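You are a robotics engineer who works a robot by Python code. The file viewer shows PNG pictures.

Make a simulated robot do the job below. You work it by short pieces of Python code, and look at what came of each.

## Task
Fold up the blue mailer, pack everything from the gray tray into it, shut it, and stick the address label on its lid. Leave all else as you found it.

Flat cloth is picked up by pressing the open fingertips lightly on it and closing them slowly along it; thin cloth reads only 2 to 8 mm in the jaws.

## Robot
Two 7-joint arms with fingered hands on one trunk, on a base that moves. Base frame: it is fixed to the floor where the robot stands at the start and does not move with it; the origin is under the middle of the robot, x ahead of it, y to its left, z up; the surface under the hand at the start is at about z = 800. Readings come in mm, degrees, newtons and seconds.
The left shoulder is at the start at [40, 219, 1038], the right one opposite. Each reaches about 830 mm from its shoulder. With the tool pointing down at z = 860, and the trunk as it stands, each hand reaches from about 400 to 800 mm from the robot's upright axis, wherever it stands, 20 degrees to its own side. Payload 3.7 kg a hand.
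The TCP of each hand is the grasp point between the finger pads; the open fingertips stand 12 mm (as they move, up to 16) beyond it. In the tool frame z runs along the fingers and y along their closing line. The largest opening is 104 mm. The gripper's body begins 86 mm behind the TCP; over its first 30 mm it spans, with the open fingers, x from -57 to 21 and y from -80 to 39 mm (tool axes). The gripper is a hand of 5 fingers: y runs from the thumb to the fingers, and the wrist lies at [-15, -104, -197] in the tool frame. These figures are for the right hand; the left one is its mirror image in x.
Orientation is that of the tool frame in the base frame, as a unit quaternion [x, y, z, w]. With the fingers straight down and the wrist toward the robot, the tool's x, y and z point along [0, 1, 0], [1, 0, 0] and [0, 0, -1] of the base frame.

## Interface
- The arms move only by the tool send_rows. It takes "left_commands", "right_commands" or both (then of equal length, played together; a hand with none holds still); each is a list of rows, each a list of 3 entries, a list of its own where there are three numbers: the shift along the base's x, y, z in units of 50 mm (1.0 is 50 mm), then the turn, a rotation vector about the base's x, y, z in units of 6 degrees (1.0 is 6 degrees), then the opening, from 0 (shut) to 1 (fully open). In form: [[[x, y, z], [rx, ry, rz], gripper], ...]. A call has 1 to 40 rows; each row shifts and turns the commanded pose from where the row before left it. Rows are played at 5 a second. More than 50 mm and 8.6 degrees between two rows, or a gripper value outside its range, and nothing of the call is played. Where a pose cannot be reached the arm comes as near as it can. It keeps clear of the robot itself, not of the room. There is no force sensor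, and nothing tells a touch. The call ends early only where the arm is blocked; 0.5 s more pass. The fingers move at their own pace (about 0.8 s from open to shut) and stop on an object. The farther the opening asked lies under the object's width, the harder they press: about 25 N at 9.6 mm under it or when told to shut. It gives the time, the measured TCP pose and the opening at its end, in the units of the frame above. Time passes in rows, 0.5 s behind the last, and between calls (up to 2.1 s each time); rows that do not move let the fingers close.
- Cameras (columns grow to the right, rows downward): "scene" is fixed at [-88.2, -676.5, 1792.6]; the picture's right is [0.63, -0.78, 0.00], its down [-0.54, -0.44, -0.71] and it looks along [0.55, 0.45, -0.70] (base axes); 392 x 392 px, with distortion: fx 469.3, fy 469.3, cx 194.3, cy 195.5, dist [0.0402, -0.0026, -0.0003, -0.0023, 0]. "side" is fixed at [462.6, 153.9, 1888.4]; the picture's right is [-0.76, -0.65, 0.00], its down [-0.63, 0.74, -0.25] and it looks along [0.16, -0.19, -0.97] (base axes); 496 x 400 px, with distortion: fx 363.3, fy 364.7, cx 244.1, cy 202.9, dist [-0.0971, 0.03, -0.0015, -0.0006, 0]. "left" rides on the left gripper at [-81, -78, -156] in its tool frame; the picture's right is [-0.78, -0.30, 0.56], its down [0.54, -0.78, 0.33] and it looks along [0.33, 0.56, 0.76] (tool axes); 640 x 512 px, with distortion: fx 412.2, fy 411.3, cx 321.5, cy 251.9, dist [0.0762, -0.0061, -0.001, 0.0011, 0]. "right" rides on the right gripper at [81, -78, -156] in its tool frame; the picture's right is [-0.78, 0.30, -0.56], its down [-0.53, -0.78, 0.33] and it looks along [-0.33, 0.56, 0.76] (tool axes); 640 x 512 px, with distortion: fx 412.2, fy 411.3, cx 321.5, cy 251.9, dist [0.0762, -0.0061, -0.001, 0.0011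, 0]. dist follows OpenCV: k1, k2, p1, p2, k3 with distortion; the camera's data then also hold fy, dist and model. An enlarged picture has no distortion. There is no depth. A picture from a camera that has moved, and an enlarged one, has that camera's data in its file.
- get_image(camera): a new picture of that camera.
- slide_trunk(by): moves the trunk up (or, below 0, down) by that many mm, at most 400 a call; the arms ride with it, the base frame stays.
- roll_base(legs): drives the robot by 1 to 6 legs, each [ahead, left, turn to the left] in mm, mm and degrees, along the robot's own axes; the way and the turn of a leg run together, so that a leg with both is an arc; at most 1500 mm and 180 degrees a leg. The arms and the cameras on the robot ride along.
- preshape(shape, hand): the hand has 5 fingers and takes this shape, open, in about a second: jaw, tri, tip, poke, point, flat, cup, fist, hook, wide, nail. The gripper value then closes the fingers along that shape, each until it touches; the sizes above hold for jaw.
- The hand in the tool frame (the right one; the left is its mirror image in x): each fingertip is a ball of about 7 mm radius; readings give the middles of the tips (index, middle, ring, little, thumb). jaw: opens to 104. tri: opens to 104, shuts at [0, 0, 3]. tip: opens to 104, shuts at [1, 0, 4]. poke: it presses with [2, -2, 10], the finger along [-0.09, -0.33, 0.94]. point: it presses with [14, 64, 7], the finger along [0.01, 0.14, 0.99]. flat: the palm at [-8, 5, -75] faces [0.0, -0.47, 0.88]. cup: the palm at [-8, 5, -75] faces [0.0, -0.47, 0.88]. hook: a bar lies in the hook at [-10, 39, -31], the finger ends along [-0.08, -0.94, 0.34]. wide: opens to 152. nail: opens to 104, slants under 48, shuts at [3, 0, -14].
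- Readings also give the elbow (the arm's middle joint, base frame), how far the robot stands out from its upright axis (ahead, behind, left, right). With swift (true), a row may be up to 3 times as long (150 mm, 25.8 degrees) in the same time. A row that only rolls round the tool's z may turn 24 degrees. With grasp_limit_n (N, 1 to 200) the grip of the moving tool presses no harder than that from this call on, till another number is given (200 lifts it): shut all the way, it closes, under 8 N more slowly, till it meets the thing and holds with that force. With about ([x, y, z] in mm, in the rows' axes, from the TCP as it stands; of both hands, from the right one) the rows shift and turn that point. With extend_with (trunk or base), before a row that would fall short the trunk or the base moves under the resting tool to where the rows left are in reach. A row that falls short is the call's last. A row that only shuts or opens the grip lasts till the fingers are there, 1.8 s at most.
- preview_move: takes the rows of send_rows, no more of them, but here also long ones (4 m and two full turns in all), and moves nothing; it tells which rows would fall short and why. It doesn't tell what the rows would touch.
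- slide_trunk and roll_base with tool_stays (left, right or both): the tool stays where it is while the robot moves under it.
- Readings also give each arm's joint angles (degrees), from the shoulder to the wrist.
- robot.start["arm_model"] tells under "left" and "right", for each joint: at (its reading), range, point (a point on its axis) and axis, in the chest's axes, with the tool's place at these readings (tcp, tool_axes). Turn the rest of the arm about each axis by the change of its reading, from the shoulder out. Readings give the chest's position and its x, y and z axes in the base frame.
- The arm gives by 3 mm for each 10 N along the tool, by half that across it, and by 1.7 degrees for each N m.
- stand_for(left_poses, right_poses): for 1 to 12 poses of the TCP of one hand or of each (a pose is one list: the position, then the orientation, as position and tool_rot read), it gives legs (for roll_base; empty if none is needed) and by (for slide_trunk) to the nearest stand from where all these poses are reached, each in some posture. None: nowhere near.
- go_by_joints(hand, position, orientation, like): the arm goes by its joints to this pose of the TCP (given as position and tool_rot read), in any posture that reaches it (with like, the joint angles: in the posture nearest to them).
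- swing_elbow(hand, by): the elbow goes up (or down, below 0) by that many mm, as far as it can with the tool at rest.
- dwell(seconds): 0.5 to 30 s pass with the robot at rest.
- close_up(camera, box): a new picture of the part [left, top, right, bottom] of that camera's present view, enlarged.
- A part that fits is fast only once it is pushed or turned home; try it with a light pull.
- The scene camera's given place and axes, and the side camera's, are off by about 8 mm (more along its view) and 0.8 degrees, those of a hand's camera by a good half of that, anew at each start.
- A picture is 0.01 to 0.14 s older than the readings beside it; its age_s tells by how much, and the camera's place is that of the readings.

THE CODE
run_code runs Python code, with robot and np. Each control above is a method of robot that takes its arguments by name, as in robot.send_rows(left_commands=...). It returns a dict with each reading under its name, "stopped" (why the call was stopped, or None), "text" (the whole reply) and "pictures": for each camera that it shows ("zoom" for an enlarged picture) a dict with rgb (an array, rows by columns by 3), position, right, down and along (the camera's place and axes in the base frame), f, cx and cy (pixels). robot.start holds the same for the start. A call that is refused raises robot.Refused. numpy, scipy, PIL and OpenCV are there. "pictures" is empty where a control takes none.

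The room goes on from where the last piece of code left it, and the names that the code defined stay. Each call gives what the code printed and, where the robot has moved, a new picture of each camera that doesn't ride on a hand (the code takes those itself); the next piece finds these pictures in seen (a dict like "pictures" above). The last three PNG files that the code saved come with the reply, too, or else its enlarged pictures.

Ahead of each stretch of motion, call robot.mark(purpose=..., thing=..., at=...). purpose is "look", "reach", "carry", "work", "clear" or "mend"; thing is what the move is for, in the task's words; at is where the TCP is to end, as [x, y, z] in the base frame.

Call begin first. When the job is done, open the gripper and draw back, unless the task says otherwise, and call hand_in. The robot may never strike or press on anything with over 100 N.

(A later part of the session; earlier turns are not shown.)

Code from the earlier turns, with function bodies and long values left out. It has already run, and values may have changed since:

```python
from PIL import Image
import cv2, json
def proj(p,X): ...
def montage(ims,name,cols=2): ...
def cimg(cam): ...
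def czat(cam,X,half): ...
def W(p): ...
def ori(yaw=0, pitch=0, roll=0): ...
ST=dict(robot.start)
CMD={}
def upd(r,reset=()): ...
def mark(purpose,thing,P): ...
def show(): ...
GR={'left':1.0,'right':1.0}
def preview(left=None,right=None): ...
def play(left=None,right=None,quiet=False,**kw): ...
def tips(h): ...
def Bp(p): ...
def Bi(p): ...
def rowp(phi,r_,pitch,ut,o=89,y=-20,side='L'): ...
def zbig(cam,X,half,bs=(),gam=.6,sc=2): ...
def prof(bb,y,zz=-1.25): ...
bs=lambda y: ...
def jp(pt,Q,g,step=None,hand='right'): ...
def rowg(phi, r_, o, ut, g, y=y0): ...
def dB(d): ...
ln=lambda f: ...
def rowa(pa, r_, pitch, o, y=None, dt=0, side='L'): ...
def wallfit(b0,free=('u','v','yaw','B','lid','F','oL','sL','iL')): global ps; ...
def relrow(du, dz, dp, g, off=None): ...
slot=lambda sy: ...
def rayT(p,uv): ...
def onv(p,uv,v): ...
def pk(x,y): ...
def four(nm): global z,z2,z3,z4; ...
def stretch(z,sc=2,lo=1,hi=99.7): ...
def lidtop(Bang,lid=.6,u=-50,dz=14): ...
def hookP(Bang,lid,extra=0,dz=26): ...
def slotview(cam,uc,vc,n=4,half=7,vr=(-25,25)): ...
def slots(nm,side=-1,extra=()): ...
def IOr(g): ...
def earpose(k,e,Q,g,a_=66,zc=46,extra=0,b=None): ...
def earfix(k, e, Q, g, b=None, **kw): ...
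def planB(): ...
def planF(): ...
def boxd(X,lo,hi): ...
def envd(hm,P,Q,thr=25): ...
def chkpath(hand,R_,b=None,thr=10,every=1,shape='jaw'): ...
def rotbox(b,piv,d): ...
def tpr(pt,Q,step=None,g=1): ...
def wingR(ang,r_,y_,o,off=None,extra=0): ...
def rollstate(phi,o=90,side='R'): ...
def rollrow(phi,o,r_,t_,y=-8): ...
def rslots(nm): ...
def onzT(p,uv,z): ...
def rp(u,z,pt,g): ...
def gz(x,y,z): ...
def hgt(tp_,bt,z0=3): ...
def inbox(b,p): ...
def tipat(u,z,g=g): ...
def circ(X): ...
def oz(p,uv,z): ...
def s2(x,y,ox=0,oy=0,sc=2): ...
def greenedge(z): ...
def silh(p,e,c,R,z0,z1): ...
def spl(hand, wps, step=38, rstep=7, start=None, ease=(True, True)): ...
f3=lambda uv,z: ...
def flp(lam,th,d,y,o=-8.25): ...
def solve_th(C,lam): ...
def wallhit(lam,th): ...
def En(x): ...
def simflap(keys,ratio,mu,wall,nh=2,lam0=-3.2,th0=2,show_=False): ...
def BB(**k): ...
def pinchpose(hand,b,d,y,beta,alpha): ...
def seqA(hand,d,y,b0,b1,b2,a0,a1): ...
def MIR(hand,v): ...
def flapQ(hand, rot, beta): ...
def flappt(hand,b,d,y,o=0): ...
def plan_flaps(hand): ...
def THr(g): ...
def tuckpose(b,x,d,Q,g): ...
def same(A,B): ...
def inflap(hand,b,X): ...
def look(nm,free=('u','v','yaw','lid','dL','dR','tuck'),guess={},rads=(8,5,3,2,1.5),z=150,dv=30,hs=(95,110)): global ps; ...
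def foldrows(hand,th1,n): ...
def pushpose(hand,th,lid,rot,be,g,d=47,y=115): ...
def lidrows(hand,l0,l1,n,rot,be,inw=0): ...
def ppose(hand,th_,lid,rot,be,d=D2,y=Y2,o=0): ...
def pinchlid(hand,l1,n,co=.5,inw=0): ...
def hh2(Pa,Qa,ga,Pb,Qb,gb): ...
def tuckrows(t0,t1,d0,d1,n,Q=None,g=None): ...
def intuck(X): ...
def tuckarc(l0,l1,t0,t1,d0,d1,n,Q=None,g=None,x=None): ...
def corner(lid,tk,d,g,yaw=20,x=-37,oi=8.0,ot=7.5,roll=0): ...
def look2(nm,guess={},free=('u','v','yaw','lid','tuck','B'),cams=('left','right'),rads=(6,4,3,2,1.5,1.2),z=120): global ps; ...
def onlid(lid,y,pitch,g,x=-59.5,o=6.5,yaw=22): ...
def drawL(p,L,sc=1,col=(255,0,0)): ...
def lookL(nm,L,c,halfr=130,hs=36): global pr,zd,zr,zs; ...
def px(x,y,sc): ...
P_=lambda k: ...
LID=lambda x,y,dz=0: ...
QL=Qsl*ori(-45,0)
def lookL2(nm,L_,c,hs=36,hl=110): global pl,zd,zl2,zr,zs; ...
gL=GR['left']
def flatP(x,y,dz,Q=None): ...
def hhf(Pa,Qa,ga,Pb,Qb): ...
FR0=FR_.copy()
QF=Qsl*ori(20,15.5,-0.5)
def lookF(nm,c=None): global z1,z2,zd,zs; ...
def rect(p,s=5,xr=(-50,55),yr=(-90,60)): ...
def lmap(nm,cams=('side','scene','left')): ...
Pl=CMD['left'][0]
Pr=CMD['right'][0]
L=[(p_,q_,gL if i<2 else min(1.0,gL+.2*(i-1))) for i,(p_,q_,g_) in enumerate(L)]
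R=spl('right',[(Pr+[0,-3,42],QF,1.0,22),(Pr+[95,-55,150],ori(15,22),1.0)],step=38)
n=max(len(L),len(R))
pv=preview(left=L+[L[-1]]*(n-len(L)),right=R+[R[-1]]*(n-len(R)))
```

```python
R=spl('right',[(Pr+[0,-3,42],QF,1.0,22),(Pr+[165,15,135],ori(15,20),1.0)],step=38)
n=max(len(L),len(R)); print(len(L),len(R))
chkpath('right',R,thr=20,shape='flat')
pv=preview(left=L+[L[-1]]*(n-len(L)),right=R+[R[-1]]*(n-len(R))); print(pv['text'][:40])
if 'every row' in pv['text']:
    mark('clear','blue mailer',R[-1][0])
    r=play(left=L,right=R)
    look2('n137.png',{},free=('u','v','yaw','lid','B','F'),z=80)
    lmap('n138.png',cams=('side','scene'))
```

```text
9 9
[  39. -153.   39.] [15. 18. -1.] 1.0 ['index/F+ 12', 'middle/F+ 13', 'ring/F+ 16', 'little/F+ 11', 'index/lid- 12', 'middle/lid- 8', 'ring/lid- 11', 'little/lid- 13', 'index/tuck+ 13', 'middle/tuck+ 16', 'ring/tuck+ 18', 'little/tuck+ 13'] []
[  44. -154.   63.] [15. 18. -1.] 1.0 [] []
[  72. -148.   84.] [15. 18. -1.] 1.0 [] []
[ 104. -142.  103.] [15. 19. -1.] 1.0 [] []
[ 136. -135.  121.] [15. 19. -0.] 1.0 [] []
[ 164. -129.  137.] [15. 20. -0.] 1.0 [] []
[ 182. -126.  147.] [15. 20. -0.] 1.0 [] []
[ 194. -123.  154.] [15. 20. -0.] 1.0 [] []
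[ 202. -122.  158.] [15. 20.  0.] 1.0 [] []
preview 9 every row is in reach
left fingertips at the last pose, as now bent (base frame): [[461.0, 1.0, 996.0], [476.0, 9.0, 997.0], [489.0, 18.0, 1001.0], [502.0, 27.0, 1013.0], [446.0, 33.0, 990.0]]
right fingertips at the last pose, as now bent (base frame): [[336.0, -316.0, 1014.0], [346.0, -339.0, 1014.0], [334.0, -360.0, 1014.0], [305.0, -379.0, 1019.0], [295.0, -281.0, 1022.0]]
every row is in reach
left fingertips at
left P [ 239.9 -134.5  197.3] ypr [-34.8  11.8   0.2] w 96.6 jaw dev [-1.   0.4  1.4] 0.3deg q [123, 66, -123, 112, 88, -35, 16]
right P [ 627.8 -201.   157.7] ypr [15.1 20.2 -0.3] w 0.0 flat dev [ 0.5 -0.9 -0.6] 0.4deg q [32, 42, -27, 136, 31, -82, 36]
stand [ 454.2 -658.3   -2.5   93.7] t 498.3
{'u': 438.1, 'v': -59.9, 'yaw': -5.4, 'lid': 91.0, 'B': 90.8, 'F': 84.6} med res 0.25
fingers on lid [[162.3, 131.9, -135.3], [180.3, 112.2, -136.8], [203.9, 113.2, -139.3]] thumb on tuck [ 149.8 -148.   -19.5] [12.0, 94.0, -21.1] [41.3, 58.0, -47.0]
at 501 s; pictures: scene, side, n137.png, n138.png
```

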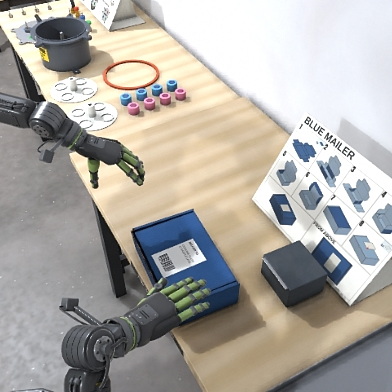

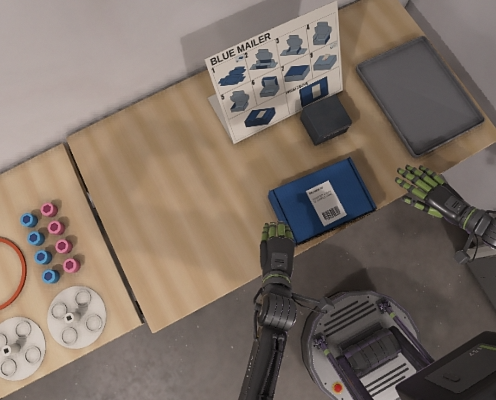

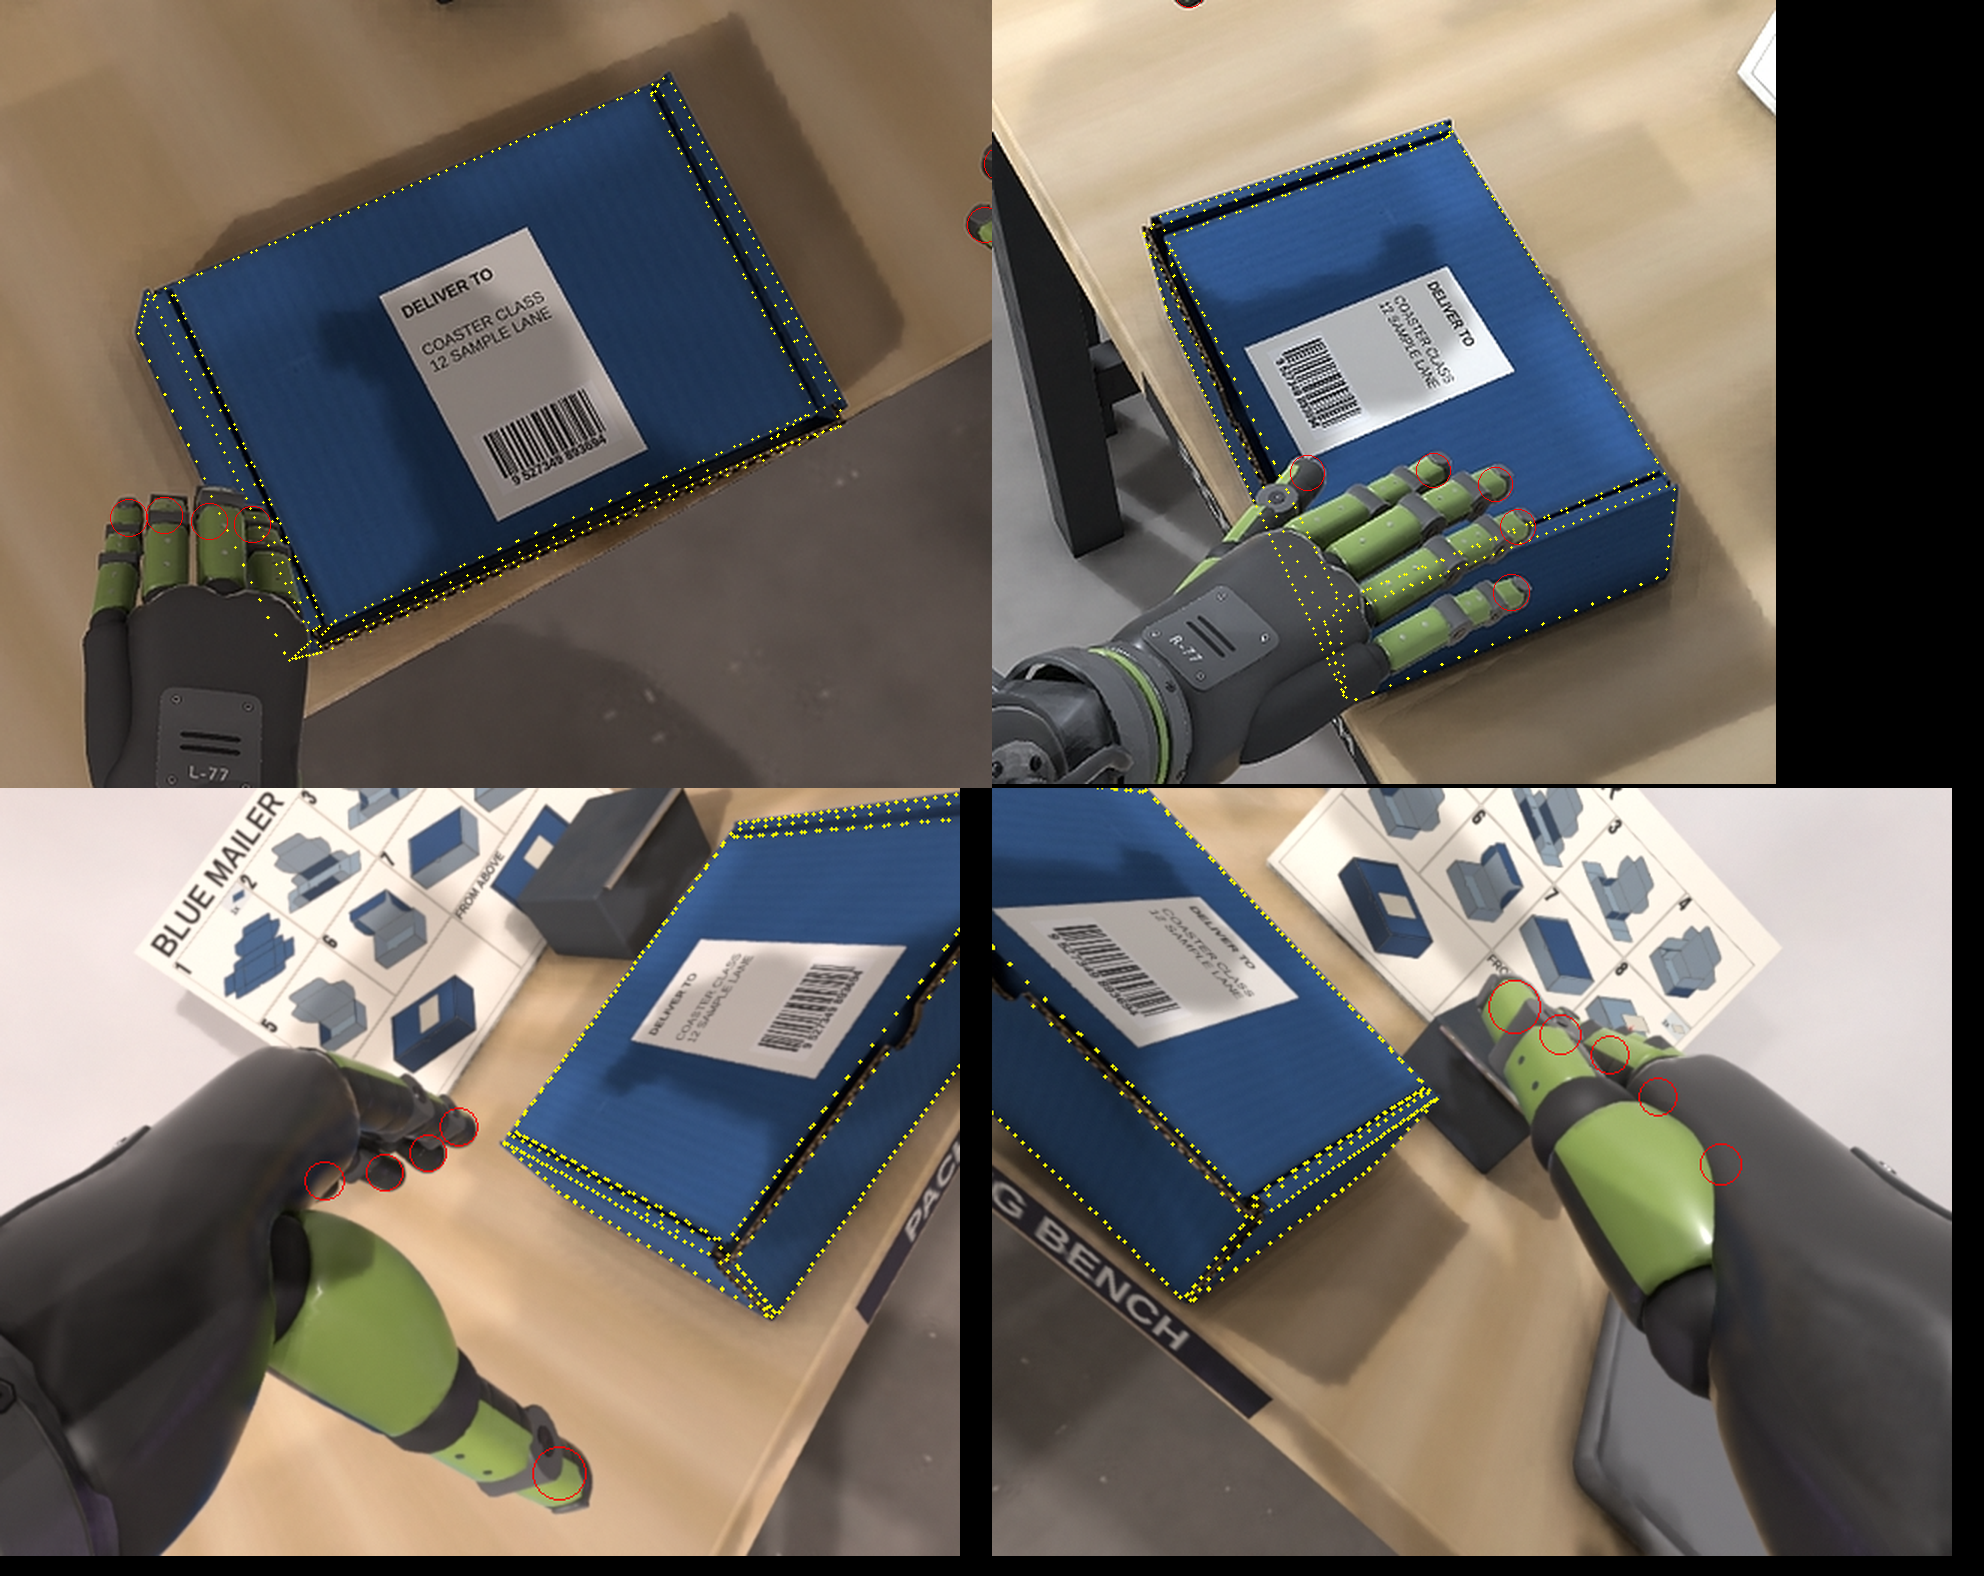

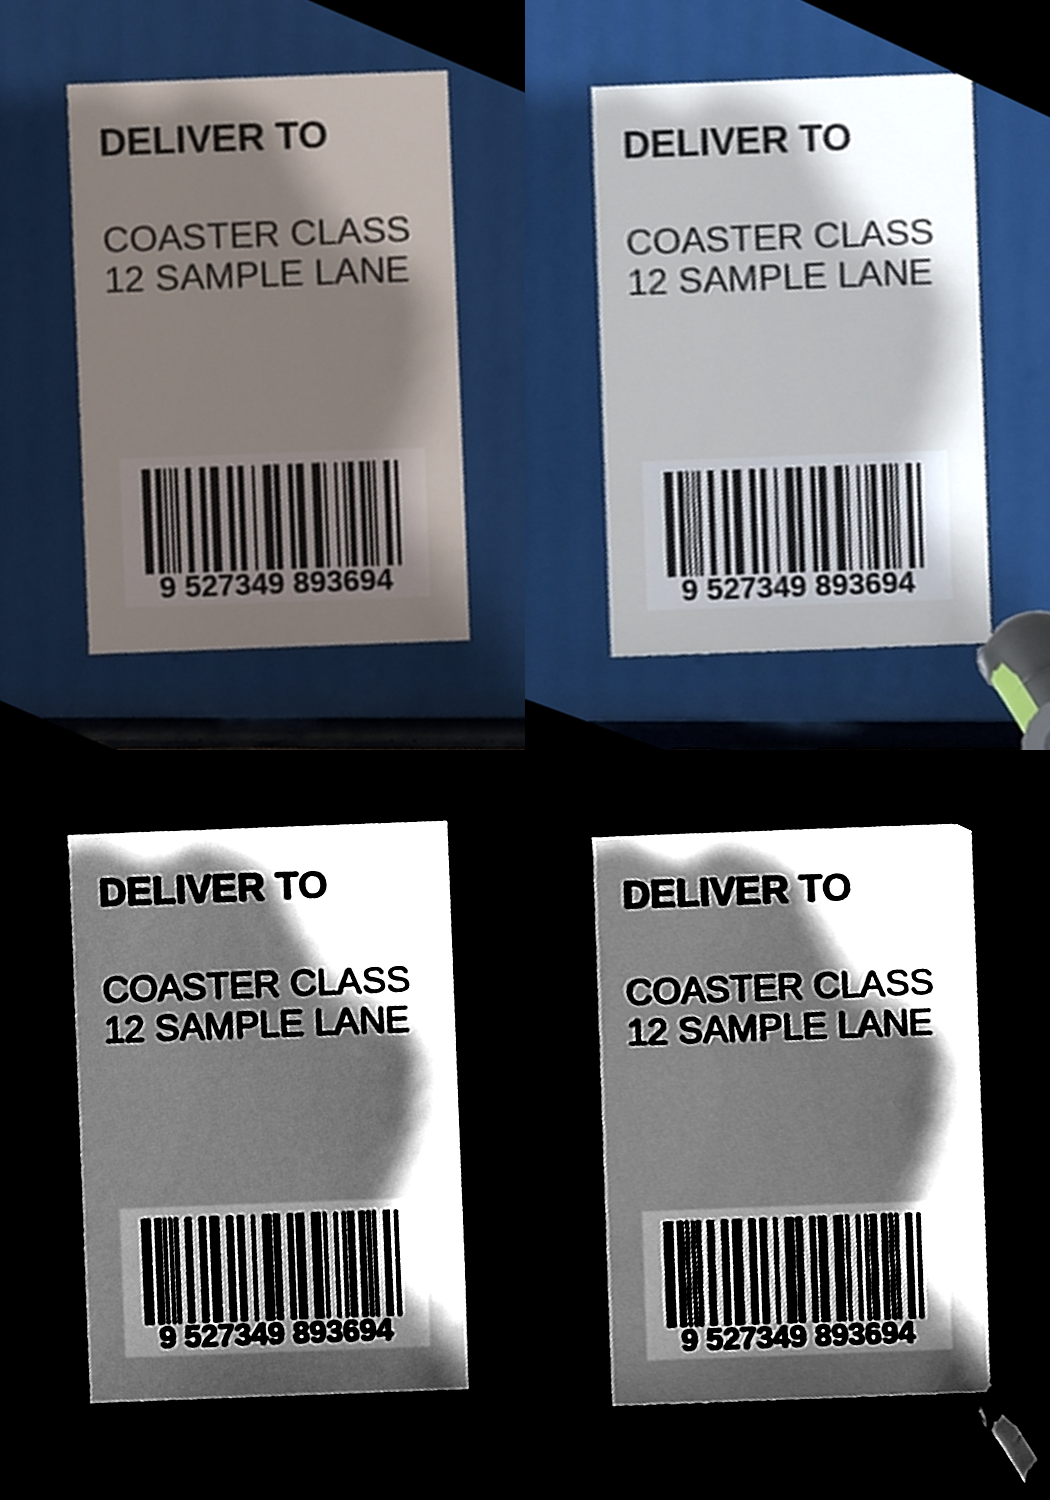

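```python
mark('clear','blue mailer',CMD['right'][0])
r=robot.preshape(shape='jaw',hand='right'); upd(r); GR['right']=1.0
r=robot.dwell(seconds=4); upd(r); show()
look2('n139.png',{},free=('u','v','yaw','lid','B','F'),z=80)
i1,_=zbig('right',Bp([5,-30,78]),110,sc=1); i2,_=zbig('left',Bp([0,-15,78]),120,sc=1)
S0=robot.start['pictures']; now=[cimg('side'),cimg('scene')]
ims=[Image.fromarray(S0['side']['rgb']),Image.fromarray(now[0]['rgb']),Image.fromarray(S0['scene']['rgb']),Image.fromarray(now[1]['rgb'])]
montage([i.resize((int(i.size[0]*1.6),int(i.size[1]*1.6)),Image.LANCZOS) for i in ims]+[i1.resize((790,632),Image.LANCZOS),i2.resize((790,632),Image.LANCZOS)],'n140.png',2)
```

```text
left P [ 239.8 -134.8  197.1] ypr [-34.8  11.8   0.2] w 96.6 jaw dev [-1.1  0.2  1.2] 0.3deg q [123, 66, -123, 112, 88, -35, 16]
right P [ 627.8 -201.5  157.7] ypr [15.1 20.2 -0.3] w 96.1 jaw dev [ 0.5 -1.4 -0.6] 0.4deg q [32, 42, -27, 136, 31, -82, 36]
stand [ 454.2 -658.3   -2.5   93.7] t 506.6
{'u': 438.1, 'v': -59.9, 'yaw': -5.4, 'lid': 90.9, 'B': 90.8, 'F': 84.6} med res 0.25
fingers on lid [[177.8, 156.4, -101.5], [191.9, 147.0, -99.8], [208.5, 142.3, -103.5]] thumb on tuck [221.  -61.9 -92.3] [5.8, 56.8, 1.9] [0.6, -59.0, 1.5]
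at 510 s; pictures: scene, side, n139.png, n140.png
```

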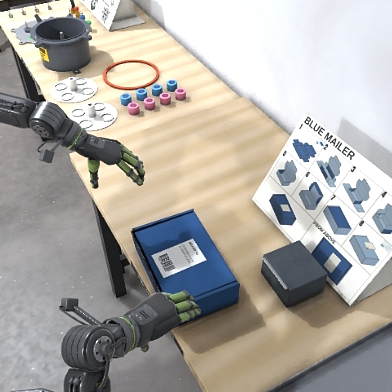

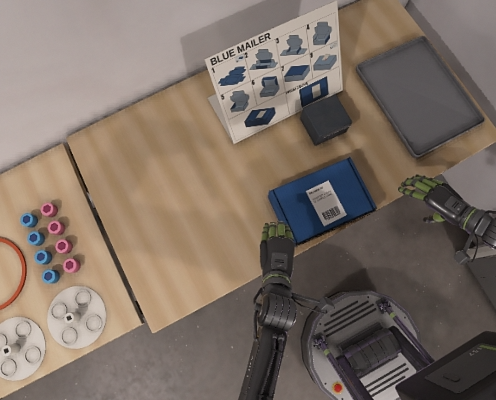

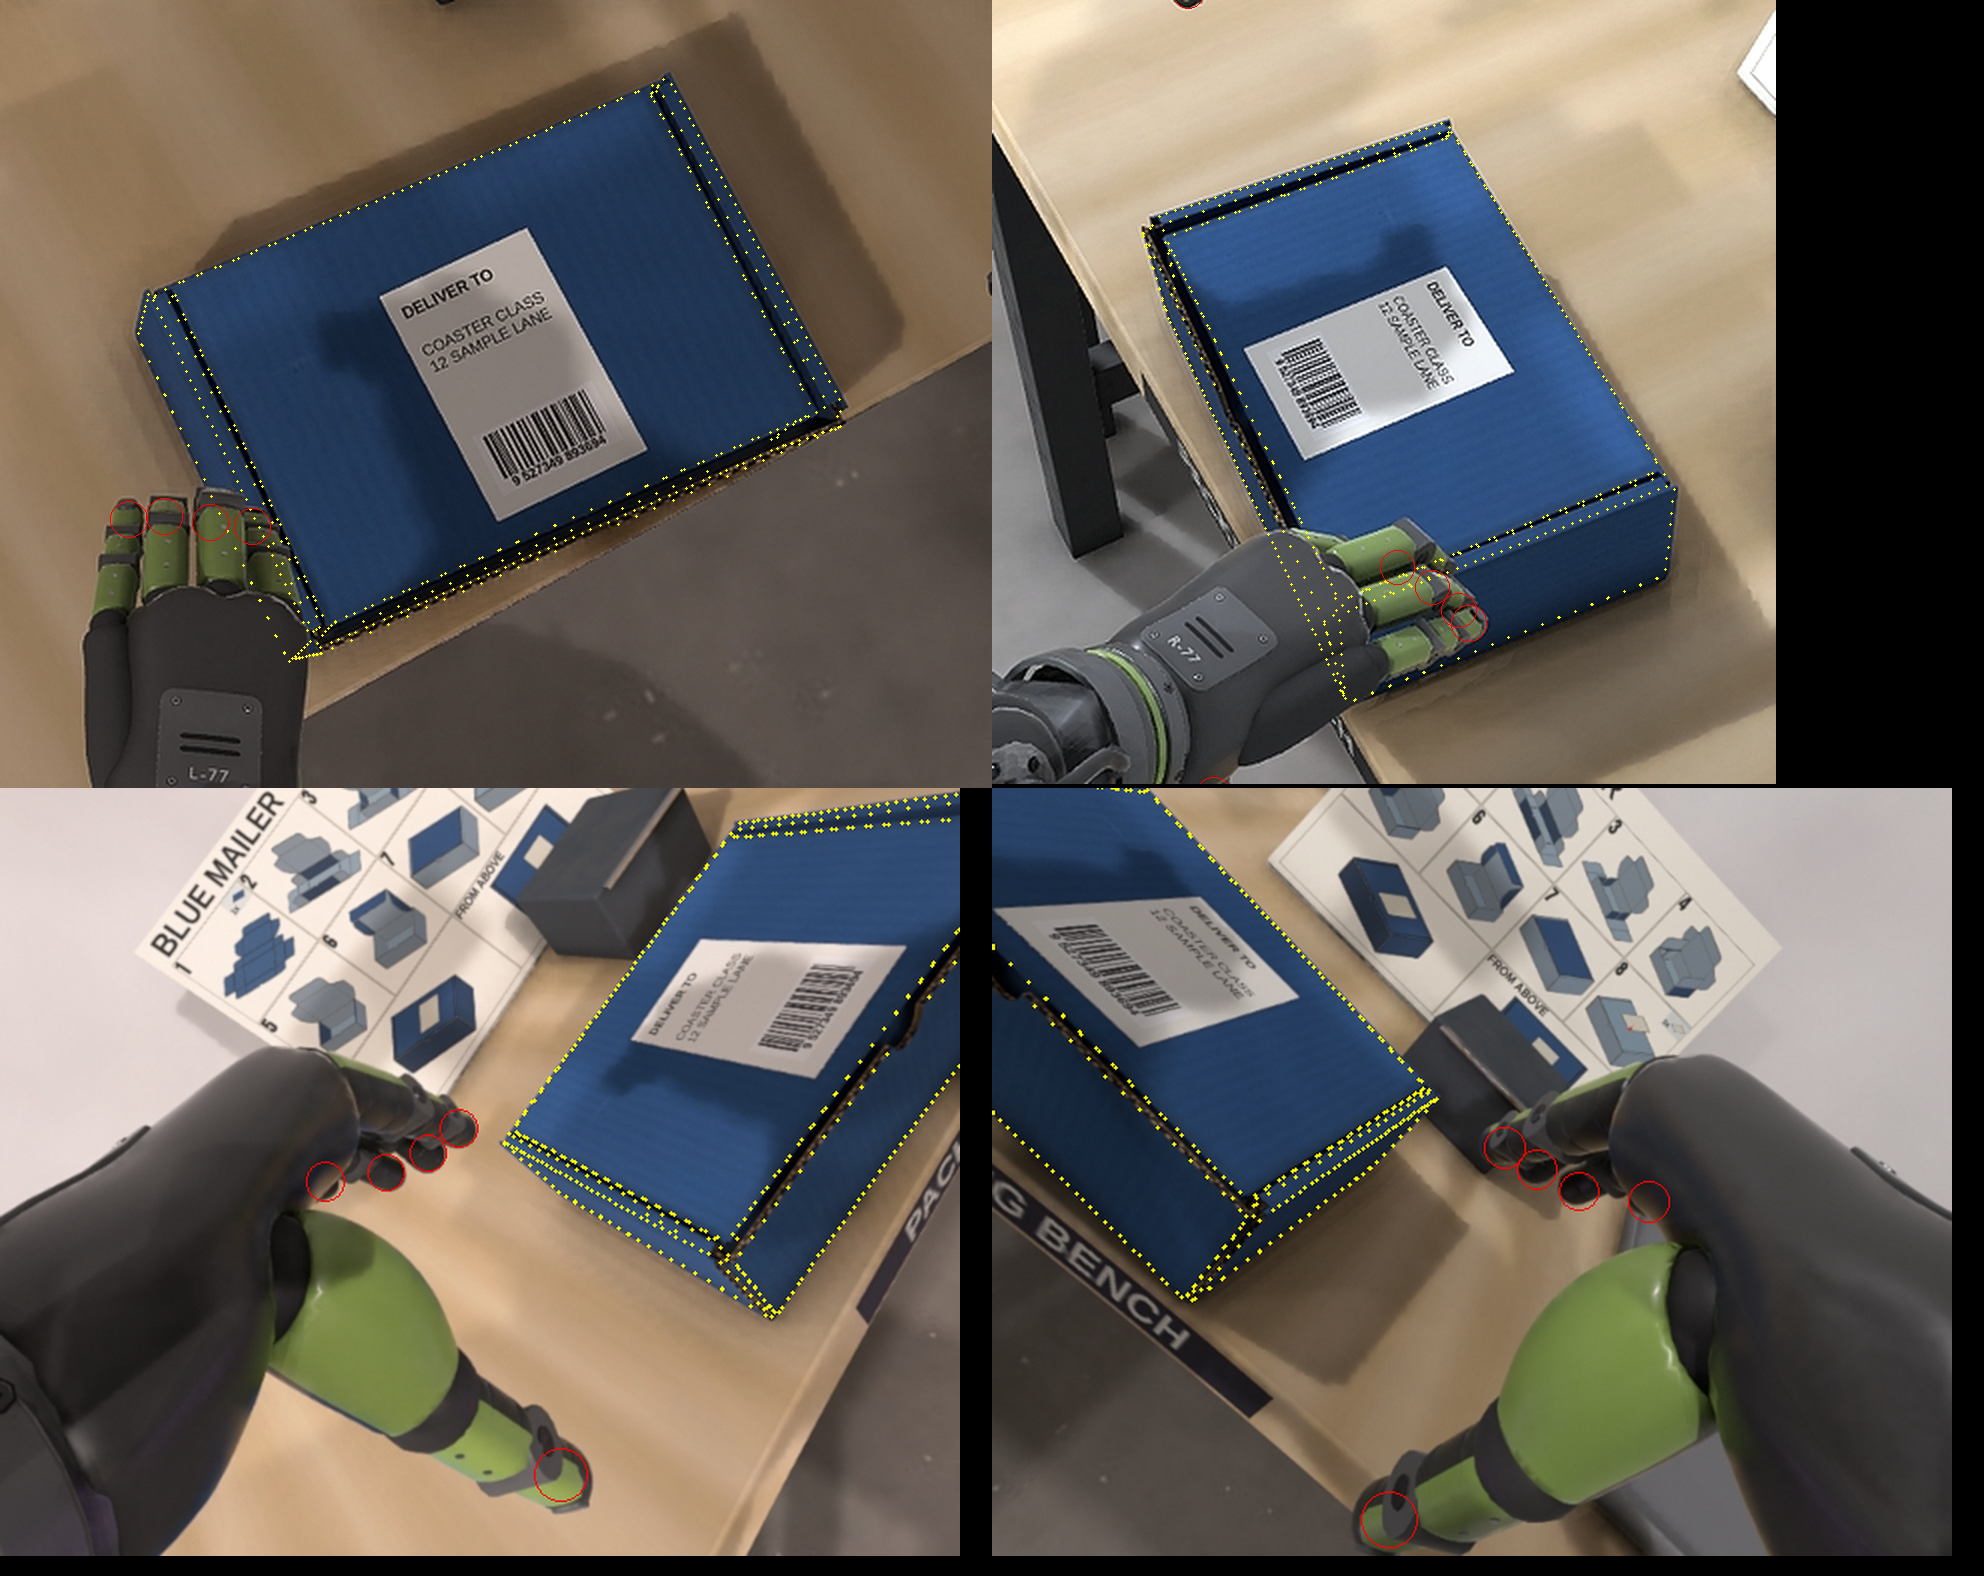

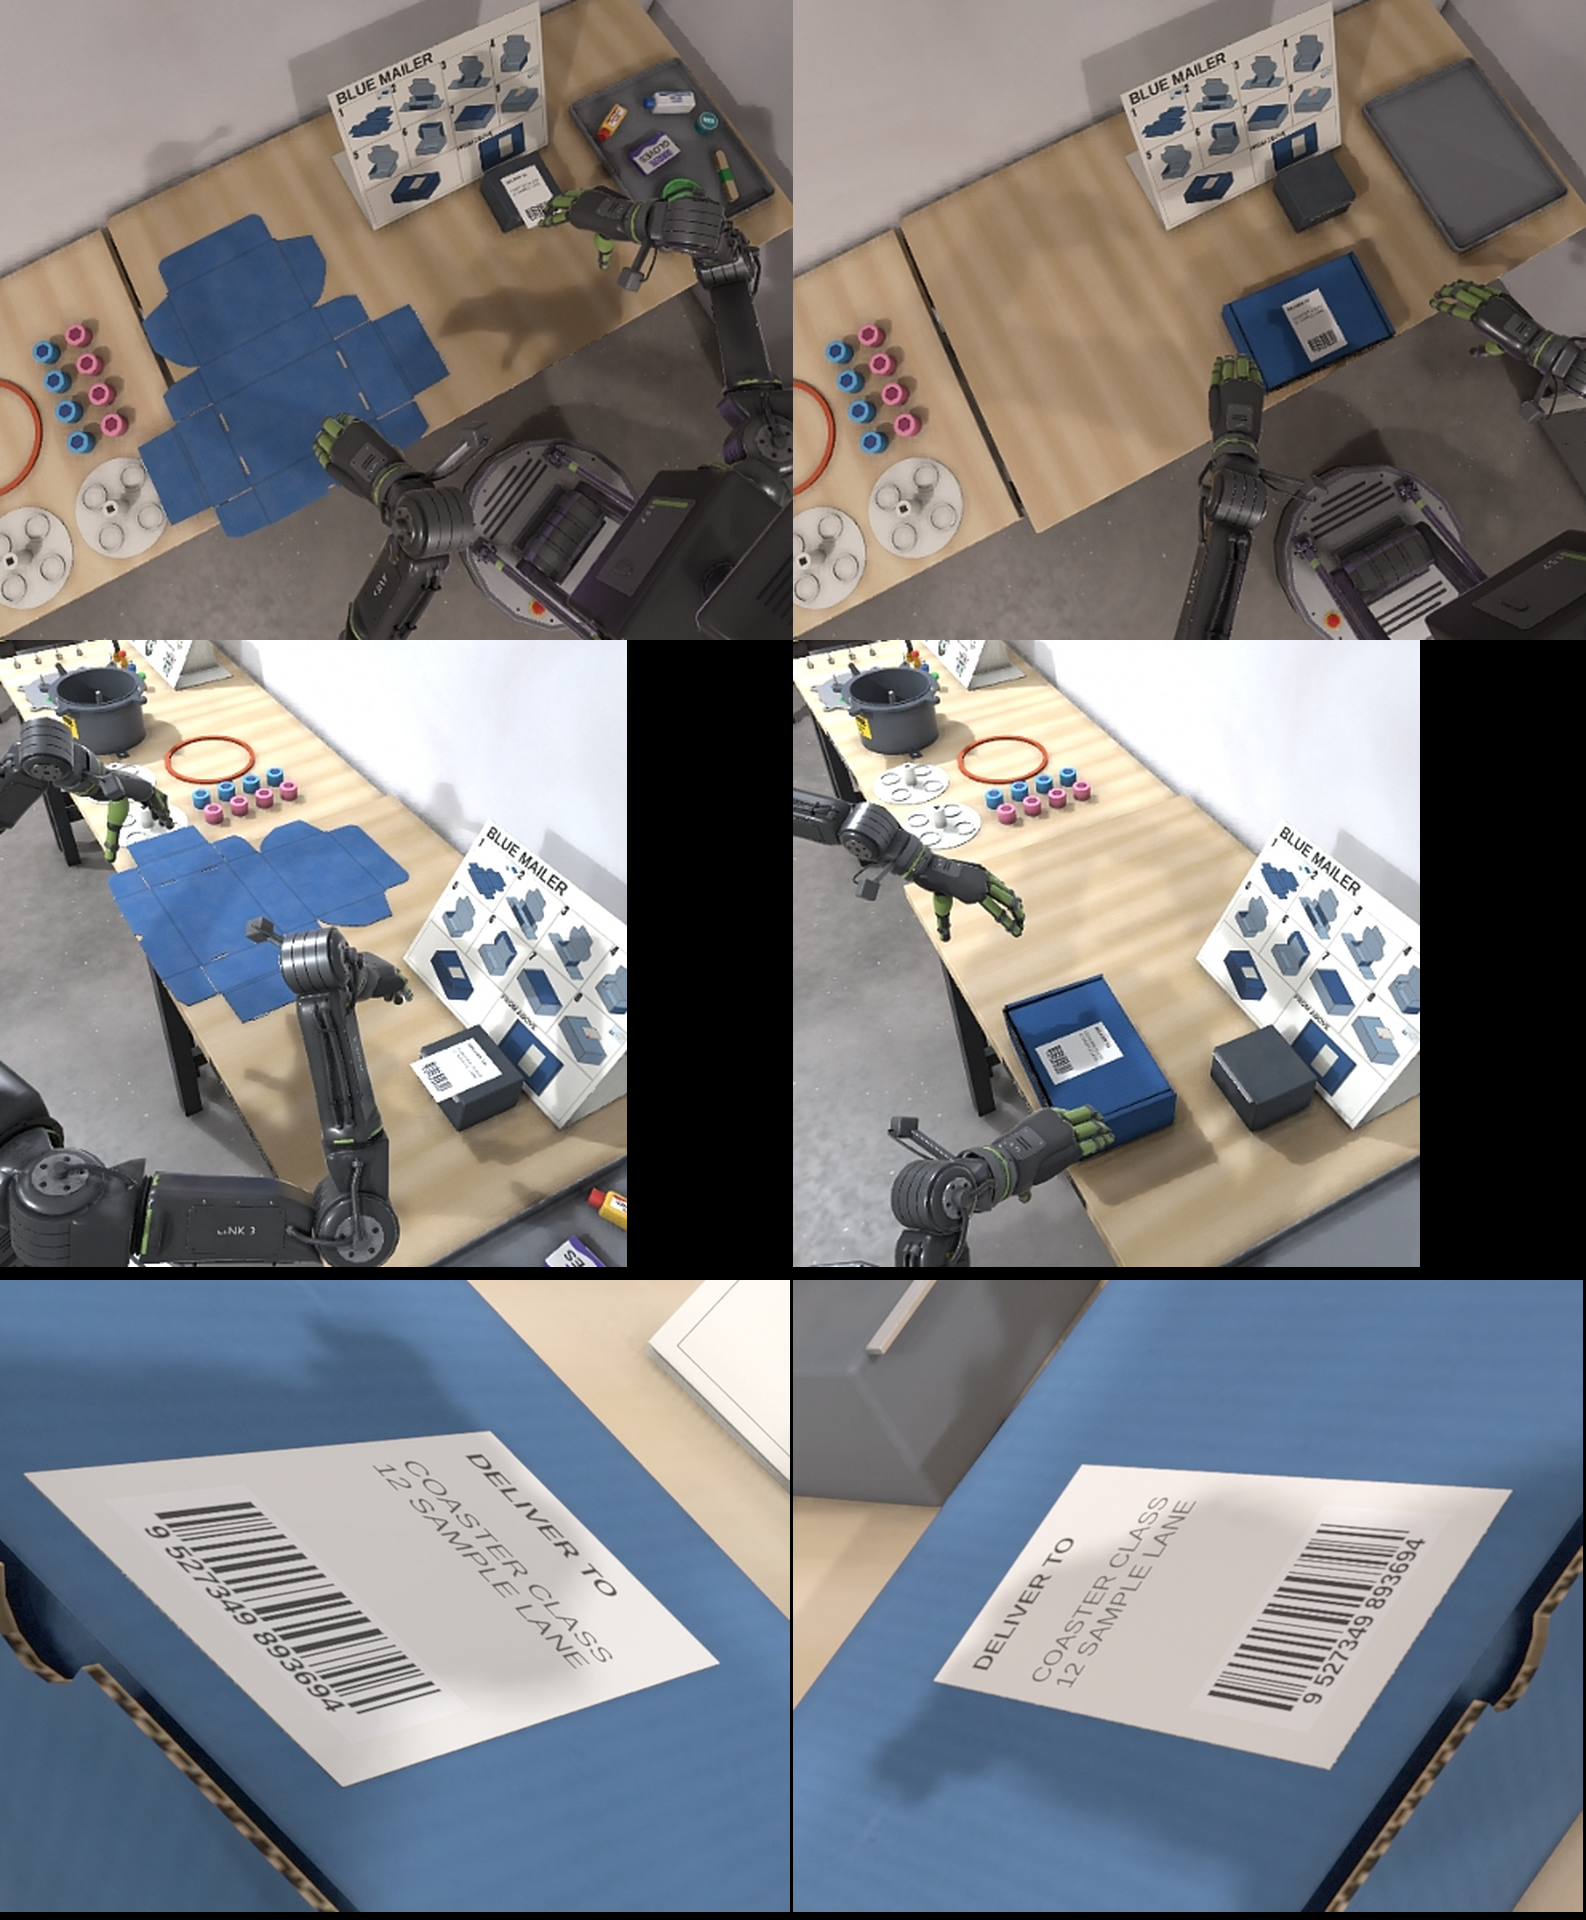

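Request:
hand_in()

```text
Handed in.
```

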